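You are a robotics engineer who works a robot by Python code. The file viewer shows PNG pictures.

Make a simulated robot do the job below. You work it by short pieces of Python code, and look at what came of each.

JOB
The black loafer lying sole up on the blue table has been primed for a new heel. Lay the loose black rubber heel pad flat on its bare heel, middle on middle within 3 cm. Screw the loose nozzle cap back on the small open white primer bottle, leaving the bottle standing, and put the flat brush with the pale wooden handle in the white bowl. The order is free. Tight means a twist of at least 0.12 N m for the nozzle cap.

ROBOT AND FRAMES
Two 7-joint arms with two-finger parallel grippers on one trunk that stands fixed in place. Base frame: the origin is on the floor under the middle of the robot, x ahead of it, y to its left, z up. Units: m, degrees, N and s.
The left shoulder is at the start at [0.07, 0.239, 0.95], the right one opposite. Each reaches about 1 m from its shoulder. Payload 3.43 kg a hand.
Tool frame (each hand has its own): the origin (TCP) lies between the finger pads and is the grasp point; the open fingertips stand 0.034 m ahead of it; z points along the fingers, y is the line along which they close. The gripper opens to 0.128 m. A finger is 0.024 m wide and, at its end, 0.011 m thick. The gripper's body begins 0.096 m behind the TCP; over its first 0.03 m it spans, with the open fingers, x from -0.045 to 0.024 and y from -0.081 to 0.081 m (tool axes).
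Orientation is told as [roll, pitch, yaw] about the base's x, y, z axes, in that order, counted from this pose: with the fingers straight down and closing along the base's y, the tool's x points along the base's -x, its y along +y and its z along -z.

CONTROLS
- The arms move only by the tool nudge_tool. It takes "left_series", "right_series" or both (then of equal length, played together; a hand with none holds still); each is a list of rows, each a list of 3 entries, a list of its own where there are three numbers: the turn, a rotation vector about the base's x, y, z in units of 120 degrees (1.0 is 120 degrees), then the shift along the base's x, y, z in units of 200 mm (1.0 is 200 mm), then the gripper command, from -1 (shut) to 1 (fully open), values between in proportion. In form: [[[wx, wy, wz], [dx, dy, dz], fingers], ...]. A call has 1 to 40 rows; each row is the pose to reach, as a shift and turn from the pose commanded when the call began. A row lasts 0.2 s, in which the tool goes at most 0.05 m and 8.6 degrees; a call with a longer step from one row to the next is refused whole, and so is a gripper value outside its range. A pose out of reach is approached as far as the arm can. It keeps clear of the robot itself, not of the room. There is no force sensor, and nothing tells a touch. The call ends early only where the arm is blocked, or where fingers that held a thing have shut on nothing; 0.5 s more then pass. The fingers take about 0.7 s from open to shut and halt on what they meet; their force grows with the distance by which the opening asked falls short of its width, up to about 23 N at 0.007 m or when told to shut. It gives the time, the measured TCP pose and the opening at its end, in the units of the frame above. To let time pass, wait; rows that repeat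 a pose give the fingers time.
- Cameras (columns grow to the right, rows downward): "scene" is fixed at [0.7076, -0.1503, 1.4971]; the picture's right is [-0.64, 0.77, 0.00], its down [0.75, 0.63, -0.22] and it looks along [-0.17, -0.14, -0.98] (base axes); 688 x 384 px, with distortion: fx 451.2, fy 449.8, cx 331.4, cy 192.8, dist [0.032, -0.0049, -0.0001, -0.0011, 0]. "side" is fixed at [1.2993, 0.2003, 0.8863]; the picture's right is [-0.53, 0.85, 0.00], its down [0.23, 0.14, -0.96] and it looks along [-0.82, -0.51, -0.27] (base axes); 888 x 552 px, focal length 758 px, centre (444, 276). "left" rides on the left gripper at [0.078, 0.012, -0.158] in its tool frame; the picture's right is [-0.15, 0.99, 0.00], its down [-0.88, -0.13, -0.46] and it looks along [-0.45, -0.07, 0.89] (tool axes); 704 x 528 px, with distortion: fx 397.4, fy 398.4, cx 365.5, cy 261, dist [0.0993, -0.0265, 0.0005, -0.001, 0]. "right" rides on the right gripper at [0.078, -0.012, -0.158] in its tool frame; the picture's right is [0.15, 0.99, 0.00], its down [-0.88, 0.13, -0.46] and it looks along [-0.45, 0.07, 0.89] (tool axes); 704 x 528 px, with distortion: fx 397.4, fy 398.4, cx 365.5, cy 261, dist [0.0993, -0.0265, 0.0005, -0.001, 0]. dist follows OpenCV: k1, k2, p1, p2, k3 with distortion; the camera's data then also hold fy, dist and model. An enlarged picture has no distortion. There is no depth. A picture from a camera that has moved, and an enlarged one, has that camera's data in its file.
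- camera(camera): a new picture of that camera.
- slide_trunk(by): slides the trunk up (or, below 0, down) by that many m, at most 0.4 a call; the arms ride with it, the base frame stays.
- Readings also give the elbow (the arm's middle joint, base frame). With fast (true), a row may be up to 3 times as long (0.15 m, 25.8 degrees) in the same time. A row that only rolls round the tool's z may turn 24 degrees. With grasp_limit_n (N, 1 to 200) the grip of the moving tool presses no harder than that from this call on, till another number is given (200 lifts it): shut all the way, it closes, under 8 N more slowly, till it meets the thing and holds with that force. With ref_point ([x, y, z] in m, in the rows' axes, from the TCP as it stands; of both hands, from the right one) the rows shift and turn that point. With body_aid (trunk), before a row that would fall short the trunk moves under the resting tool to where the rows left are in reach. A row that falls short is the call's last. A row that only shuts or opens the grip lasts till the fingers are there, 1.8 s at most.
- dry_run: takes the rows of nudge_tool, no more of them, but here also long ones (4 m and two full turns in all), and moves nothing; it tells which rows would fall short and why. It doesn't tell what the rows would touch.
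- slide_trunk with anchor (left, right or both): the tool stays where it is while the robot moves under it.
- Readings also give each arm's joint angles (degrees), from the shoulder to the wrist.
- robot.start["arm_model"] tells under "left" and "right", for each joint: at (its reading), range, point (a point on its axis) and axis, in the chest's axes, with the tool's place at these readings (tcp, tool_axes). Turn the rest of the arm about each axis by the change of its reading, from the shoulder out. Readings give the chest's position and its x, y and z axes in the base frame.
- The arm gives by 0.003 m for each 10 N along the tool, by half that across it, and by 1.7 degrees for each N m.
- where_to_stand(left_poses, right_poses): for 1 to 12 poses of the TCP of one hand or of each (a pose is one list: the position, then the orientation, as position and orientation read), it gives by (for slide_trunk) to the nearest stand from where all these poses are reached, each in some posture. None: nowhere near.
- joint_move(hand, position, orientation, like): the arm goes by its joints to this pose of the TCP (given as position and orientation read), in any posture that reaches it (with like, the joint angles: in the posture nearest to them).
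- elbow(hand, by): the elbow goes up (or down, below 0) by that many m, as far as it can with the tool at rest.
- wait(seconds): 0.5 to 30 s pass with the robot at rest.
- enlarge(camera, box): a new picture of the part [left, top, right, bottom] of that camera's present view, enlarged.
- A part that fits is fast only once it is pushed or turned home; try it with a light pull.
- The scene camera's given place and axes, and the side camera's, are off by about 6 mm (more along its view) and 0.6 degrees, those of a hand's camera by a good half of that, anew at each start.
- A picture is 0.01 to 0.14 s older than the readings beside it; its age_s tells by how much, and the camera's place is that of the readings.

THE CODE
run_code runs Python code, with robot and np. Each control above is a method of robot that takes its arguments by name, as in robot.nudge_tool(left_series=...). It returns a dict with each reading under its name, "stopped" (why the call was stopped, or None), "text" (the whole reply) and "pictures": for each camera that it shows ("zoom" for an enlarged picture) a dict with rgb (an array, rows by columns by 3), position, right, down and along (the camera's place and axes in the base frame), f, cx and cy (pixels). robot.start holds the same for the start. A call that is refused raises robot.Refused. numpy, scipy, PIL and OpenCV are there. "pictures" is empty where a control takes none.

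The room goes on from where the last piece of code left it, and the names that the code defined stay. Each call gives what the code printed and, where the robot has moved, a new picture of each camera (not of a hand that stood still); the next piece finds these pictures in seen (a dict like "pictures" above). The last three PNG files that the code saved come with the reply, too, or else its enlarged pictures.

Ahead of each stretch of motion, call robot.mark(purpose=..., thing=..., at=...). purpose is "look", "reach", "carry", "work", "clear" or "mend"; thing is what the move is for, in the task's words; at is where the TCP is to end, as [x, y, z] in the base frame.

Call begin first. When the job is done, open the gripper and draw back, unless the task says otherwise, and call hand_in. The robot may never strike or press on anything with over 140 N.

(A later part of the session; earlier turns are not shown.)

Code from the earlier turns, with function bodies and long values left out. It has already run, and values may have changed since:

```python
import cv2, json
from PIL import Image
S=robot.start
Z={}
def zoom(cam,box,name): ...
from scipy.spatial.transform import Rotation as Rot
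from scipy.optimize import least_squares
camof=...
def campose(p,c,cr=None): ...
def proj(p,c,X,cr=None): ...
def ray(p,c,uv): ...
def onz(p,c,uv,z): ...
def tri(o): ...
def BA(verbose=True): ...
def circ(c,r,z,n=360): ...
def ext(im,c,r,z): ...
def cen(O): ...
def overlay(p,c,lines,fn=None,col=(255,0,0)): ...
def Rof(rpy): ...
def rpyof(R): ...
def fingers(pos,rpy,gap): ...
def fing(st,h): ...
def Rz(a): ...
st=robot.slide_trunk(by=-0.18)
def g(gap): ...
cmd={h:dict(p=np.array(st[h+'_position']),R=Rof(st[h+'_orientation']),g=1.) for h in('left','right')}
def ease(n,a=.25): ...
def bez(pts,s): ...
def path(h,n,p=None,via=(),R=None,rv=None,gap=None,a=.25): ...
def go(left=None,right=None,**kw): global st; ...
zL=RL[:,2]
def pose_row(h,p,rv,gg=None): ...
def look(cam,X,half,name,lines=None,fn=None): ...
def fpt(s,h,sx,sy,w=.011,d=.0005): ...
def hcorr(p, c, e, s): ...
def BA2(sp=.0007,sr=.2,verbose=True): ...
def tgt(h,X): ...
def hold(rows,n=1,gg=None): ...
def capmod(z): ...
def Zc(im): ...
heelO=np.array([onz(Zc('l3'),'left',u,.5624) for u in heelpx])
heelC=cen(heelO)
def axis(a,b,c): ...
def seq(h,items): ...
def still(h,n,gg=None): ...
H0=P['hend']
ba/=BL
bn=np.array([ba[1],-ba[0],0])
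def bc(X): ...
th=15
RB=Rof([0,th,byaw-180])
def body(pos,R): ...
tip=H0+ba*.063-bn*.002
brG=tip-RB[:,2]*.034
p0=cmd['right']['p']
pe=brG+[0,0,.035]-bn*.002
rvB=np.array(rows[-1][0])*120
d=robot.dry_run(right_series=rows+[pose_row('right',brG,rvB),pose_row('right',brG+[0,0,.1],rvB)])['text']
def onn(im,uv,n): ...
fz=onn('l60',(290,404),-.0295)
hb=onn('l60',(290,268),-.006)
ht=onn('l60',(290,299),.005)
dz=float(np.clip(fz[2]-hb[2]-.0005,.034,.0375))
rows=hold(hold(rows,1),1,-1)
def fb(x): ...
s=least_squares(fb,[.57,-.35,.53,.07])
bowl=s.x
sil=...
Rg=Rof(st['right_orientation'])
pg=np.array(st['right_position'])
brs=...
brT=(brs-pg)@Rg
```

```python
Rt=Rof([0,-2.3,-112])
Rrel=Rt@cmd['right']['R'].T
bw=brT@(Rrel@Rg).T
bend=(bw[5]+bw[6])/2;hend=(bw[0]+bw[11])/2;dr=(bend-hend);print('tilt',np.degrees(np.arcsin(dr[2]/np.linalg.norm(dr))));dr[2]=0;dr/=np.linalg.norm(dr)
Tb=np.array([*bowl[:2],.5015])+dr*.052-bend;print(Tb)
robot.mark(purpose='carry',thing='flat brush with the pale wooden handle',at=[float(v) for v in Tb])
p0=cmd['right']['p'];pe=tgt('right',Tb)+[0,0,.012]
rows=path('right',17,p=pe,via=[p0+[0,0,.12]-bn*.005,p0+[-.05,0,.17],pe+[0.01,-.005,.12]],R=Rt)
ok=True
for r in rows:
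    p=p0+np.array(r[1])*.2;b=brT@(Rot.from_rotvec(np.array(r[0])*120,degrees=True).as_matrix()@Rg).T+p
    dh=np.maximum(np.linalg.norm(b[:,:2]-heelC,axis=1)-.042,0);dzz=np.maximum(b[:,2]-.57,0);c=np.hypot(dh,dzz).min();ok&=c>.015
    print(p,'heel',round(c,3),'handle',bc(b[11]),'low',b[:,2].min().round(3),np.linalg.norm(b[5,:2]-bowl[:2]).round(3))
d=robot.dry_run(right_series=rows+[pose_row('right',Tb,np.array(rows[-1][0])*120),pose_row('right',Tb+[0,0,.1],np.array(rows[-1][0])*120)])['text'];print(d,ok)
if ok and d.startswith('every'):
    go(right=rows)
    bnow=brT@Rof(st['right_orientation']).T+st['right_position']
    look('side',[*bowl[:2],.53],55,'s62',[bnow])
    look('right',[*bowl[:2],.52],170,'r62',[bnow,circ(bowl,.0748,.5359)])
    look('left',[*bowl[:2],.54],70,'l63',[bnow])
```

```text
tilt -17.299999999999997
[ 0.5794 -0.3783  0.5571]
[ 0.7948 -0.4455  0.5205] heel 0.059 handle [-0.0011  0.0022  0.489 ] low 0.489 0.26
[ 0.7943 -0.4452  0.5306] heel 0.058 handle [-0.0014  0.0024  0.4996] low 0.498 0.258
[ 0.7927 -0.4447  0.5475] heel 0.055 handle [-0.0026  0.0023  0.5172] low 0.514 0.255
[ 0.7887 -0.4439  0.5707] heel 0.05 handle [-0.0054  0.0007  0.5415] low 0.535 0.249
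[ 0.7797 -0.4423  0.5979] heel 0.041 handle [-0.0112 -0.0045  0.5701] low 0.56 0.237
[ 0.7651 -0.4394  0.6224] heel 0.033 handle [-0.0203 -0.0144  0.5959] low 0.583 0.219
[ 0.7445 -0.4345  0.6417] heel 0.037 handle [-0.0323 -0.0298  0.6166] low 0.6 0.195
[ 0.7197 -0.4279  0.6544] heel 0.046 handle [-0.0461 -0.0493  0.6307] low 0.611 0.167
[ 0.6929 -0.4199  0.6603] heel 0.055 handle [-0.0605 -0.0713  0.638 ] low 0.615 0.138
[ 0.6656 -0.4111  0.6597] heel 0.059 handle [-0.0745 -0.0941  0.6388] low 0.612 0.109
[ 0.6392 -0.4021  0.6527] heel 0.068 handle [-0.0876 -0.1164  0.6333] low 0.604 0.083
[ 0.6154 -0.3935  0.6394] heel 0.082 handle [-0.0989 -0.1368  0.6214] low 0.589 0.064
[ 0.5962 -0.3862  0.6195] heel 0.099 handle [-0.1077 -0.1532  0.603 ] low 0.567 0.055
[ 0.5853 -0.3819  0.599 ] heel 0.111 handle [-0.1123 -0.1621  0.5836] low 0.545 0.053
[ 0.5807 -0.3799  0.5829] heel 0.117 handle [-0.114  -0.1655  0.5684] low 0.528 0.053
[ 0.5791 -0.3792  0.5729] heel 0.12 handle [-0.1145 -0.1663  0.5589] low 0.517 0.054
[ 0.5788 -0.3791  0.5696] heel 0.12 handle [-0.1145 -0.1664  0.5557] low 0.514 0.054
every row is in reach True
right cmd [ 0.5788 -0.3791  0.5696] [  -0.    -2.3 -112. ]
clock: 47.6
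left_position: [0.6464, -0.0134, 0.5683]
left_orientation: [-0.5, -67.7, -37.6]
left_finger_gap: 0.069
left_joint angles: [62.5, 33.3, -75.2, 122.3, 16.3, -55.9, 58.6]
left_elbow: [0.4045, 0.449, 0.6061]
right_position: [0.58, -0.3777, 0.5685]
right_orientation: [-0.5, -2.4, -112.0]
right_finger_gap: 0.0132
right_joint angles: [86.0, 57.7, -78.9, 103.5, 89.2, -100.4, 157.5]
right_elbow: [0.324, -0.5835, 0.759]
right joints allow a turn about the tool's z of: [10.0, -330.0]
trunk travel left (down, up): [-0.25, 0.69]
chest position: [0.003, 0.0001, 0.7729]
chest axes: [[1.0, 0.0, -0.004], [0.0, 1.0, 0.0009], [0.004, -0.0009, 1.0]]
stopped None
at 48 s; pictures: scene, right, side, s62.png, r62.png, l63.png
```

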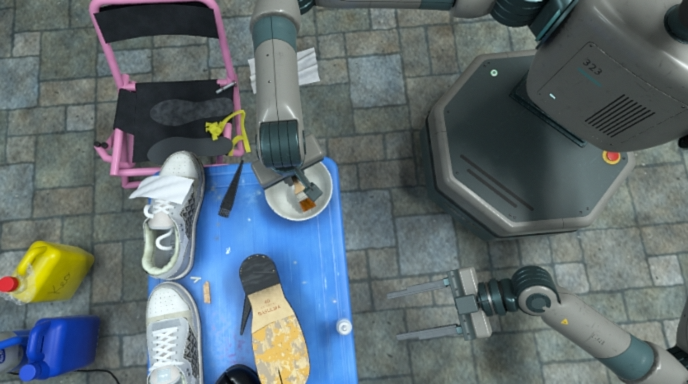

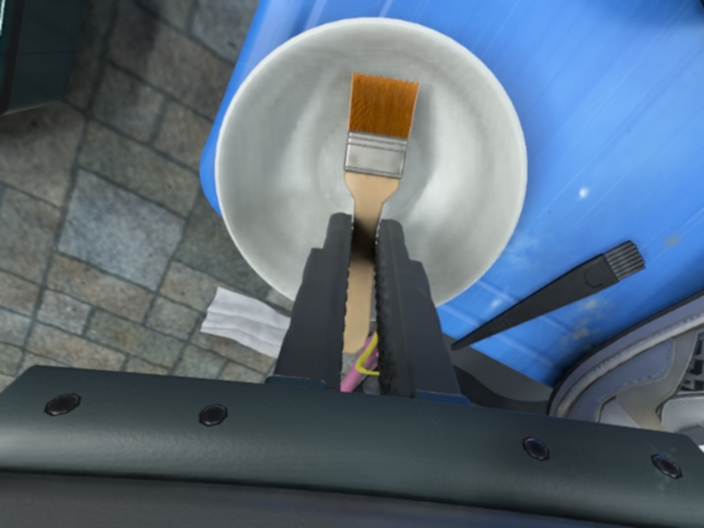

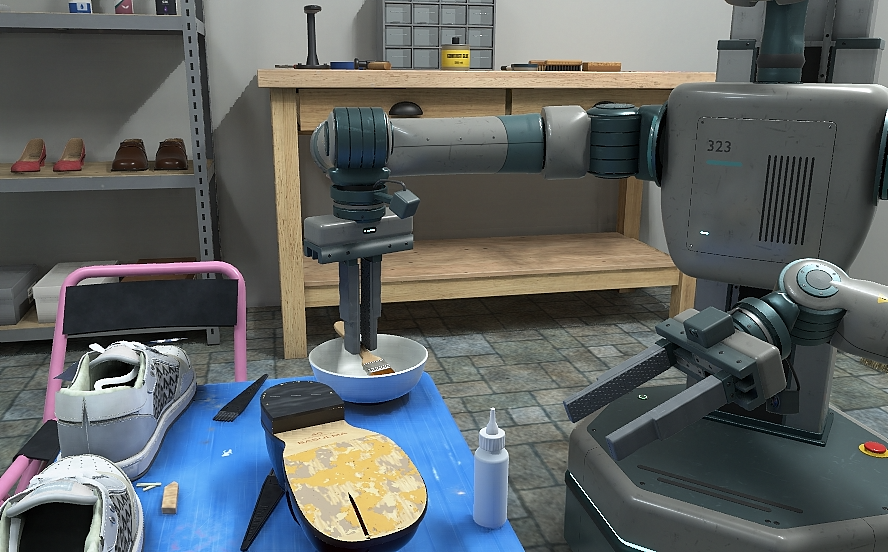

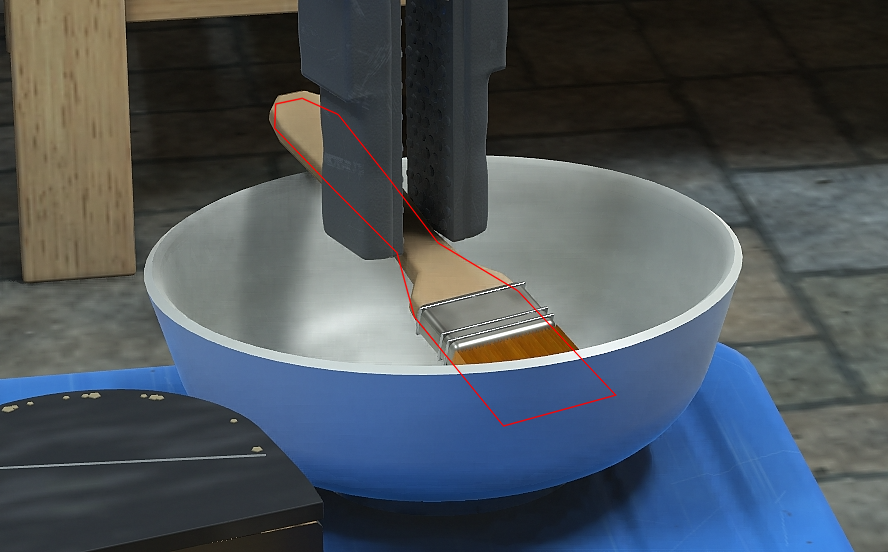

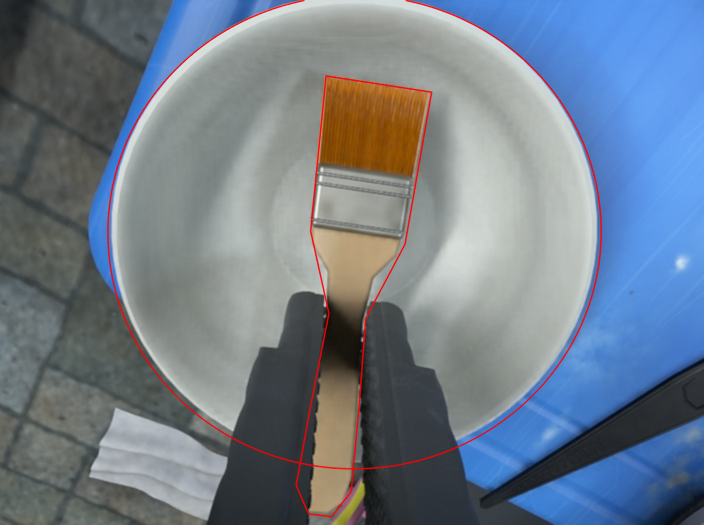

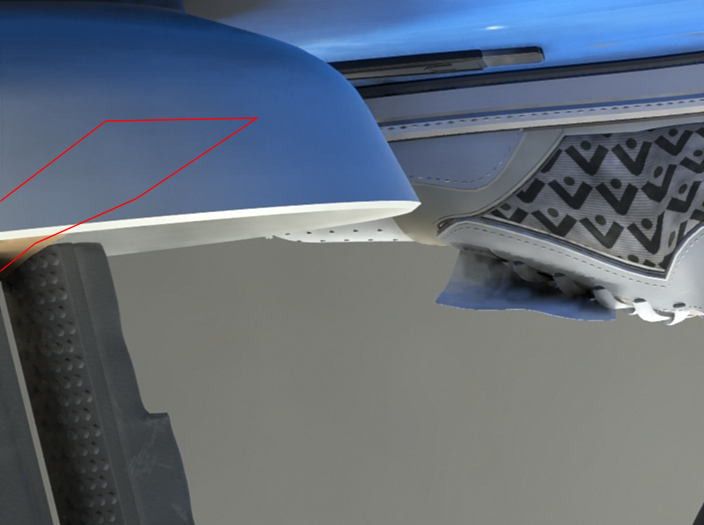

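```python
go(right=hold(path('right',3,p=cmd['right']['p']+[0,0,-.0118]),1))
look('right',[*bowl[:2],.52],170,'r63')
robot.mark(purpose='clear',thing='flat brush with the pale wooden handle',at=[.53,-.41,.68])
go(right=still('right',1,g(.04)))
look('side',[*bowl[:2],.53],55,'s64')
look('right',[*bowl[:2],.52],170,'r64')
```

```text
right cmd [ 0.5788 -0.3791  0.5578] [  -0.    -2.3 -112. ]
clock: 48.7
left_position: [0.6464, -0.0133, 0.5684]
left_orientation: [-0.4, -67.7, -37.6]
left_finger_gap: 0.069
left_joint angles: [62.5, 33.3, -75.2, 122.3, 16.3, -55.9, 58.6]
left_elbow: [0.4106, 0.4475, 0.6051]
right_position: [0.5785, -0.3771, 0.5598]
right_orientation: [-0.2, -2.4, -112.0]
right_finger_gap: 0.0132
right_joint angles: [85.1, 57.8, -79.0, 103.9, 88.2, -99.5, 157.6]
right_elbow: [0.323, -0.5852, 0.7559]
right joints allow a turn about the tool's z of: [10.0, -330.0]
trunk travel left (down, up): [-0.25, 0.69]
chest position: [0.0027, -0.0006, 0.7709]
chest axes: [[1.0, 0.0, -0.0037], [0.0, 1.0, 0.0008], [0.0037, -0.0008, 1.0]]
stopped None
right cmd [ 0.5788 -0.3791  0.5578] [  -0.    -2.3 -112. ]
clock: 49.3
left_position: [0.6465, -0.0133, 0.5682]
left_orientation: [-0.5, -67.6, -37.6]
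left_finger_gap: 0.069
left_joint angles: [62.5, 33.3, -75.2, 122.3, 16.3, -55.9, 58.6]
left_elbow: [0.4106, 0.4475, 0.6051]
right_position: [0.5788, -0.379, 0.5588]
right_orientation: [-0.3, -2.4, -112.0]
right_finger_gap: 0.0402
right_joint angles: [85.0, 57.8, -79.1, 103.9, 88.1, -99.4, 157.6]
right_elbow: [0.323, -0.5852, 0.7559]
right joints allow a turn about the tool's z of: [10.0, -330.0]
trunk travel left (down, up): [-0.25, 0.69]
chest position: [0.0029, -0.0007, 0.7708]
chest axes: [[1.0, 0.0, -0.004], [0.0, 1.0, 0.0009], [0.004, -0.0009, 1.0]]
stopped None
at 49 s; pictures: scene, right, side, r63.png, s64.png, r64.png
```

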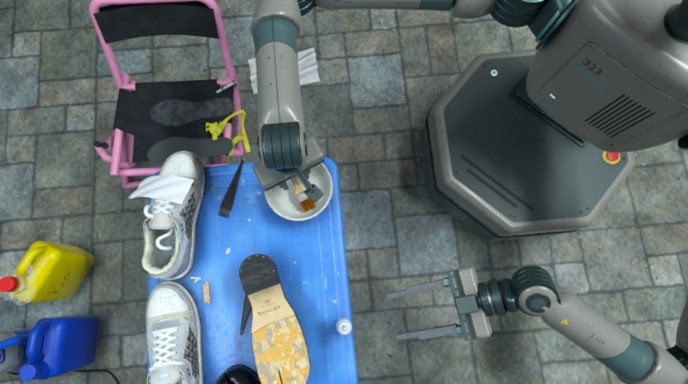

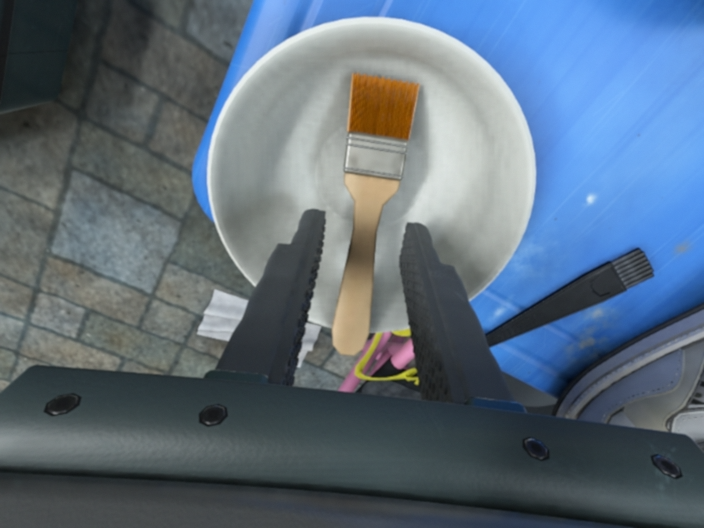

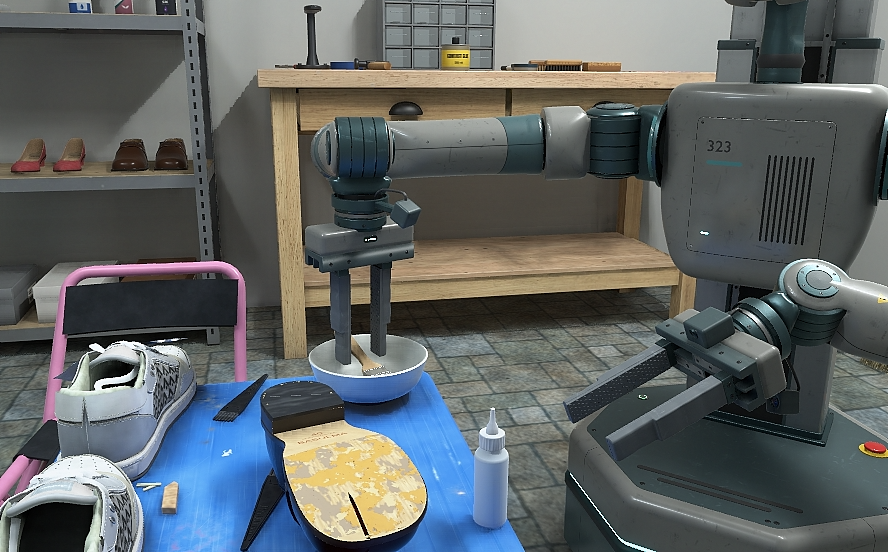

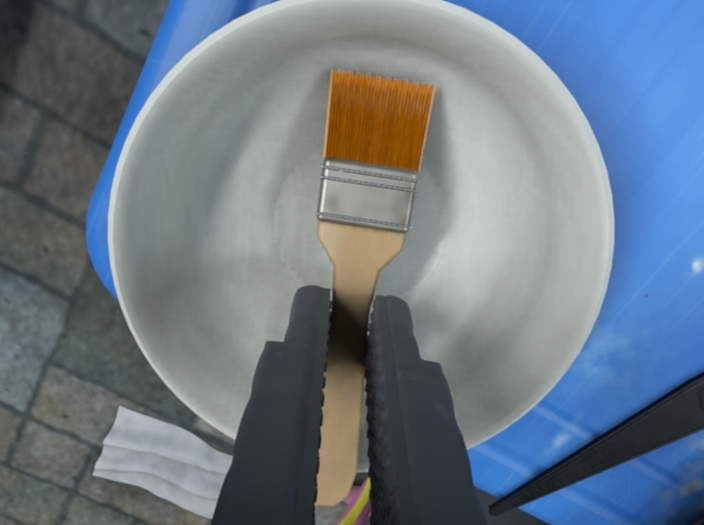

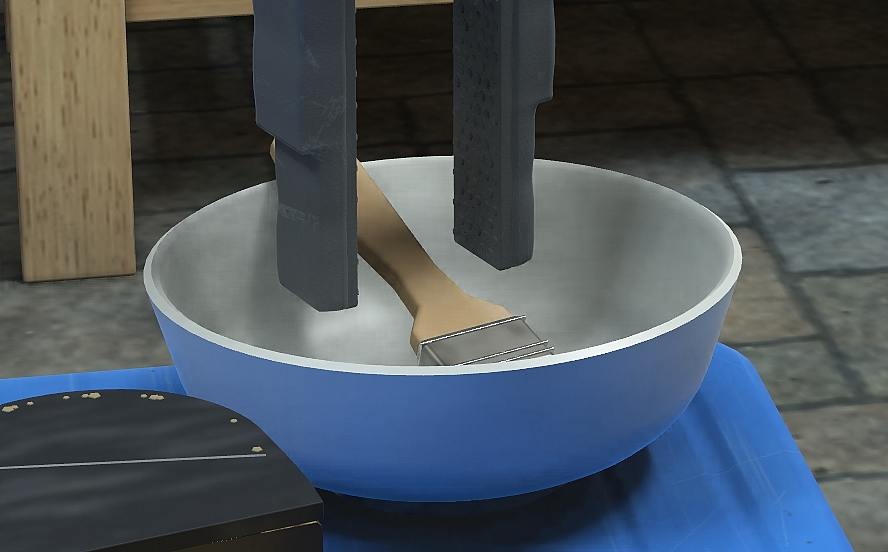

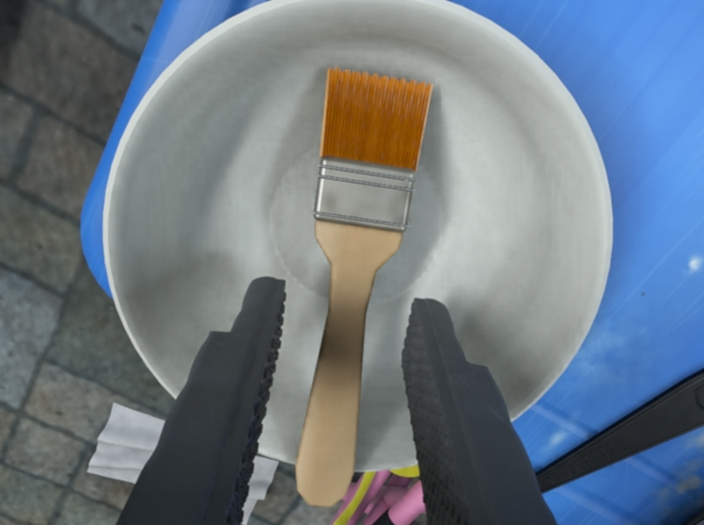

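```python
p0=cmd['right']['p']
rowsR=path('right',8,p=[.53,-.41,.68],via=[p0+[0,0,.09]],R=Rof([8,0,-100]))
for i,r in enumerate(rowsR): r[2]=g(float(np.interp(i,[2,7],[.04,.128])))
rowsL=path('left',8,p=cmd['left']['p']-zL*.06,gap=.128)
d=robot.dry_run(left_series=rowsL,right_series=rowsR)['text'];print(d)
if d.startswith('every'):
    go(rowsL,rowsR)
    look('side',[.70,-.24,.53],125,'s70')
    q=robot.enlarge(camera='scene',box=[140,135,370,350])['pictures']['zoom'];Z['c70']=q;camof['c70']='scene'
    overlay(q,'scene',[np.r_[heelO,heelO[:1]]+[0,0,.004]],'a.png')
    a=S['pictures']['scene']['rgb'];b=robot.camera(camera='scene')['pictures']['scene']['rgb']
    Image.fromarray(cv2.resize(np.clip(cv2.absdiff(a,b).astype(int)*3,0,255).astype(np.uint8),None,fx=1.6,fy=1.6)).save('b.png')
```

```text
every row is in reach
left cmd [0.6035 0.021  0.5893] [ -0. -68. -38.]
right cmd [ 0.53 -0.41  0.68] [   8.    0. -100.]
clock: 51.4
left_position: [0.603, 0.0198, 0.5879]
left_orientation: [0.6, -67.8, -38.5]
left_finger_gap: 0.1256
left_joint angles: [62.8, 39.0, -74.2, 132.2, 17.4, -60.3, 60.0]
left_elbow: [0.388, 0.4823, 0.6187]
right_position: [0.5299, -0.4083, 0.6802]
right_orientation: [7.7, -0.1, -100.2]
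right_finger_gap: 0.128
right_joint angles: [95.5, 66.8, -73.0, 113.8, 94.3, -105.1, 147.4]
right_elbow: [0.2679, -0.6216, 0.7987]
left joints allow a turn about the tool's z of: [310.0, -180.0]
right joints allow a turn about the tool's z of: [20.0, -320.0]
trunk travel left (down, up): [-0.25, 0.69]
chest position: [0.0022, -0.0015, 0.7703]
chest axes: [[1.0, 0.0001, -0.0035], [0.0, 1.0, 0.0009], [0.0035, -0.0009, 1.0]]
stopped None
at 51 s; pictures: scene, right, left, side, s70.png, a.png, b.png
```

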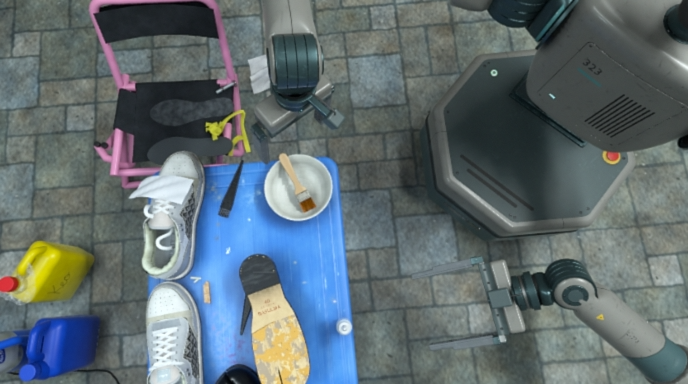

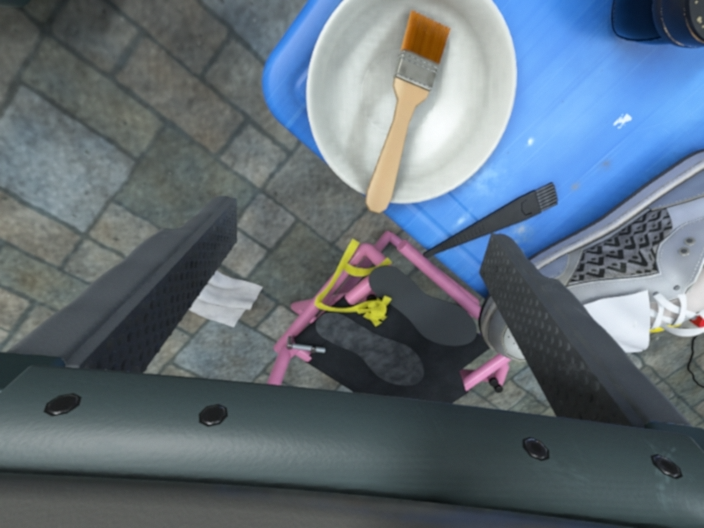

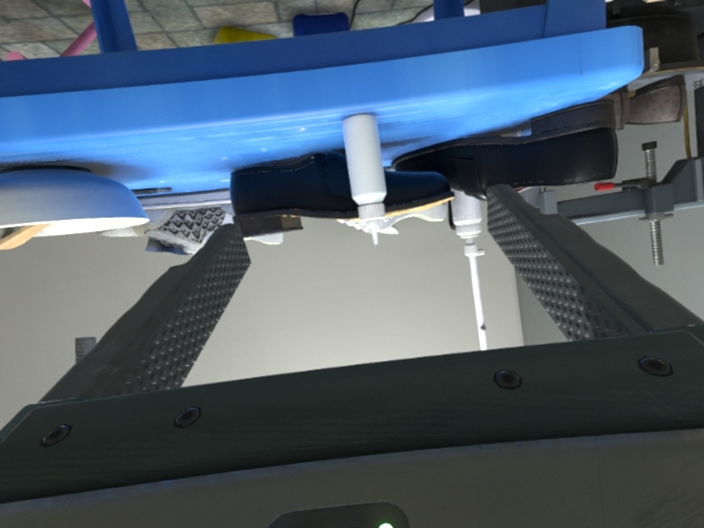

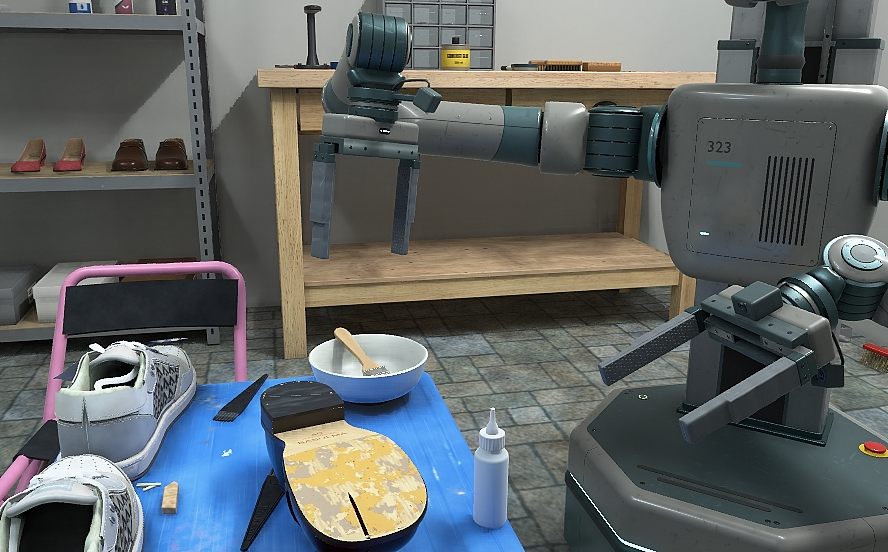

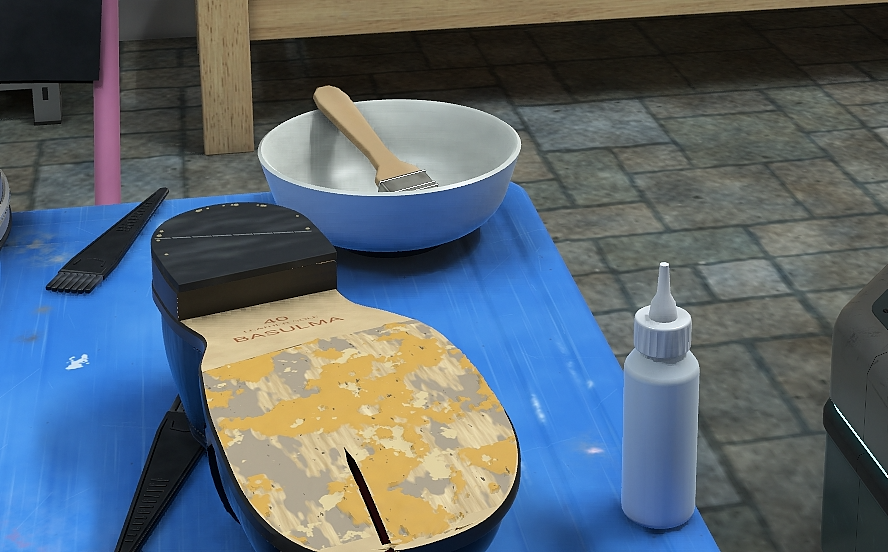

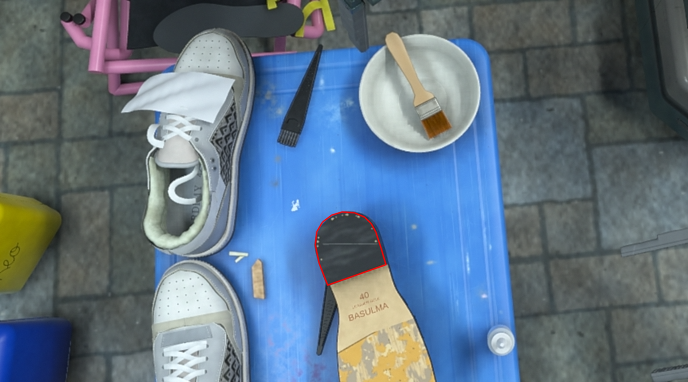

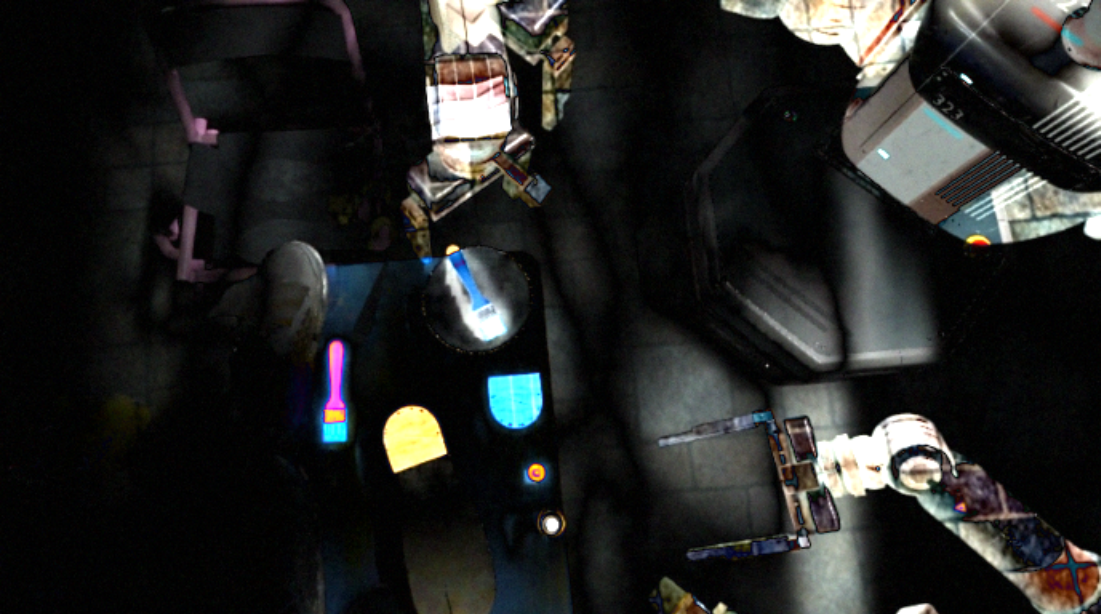

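Request:
hand_in()

```text
Handed in.
```

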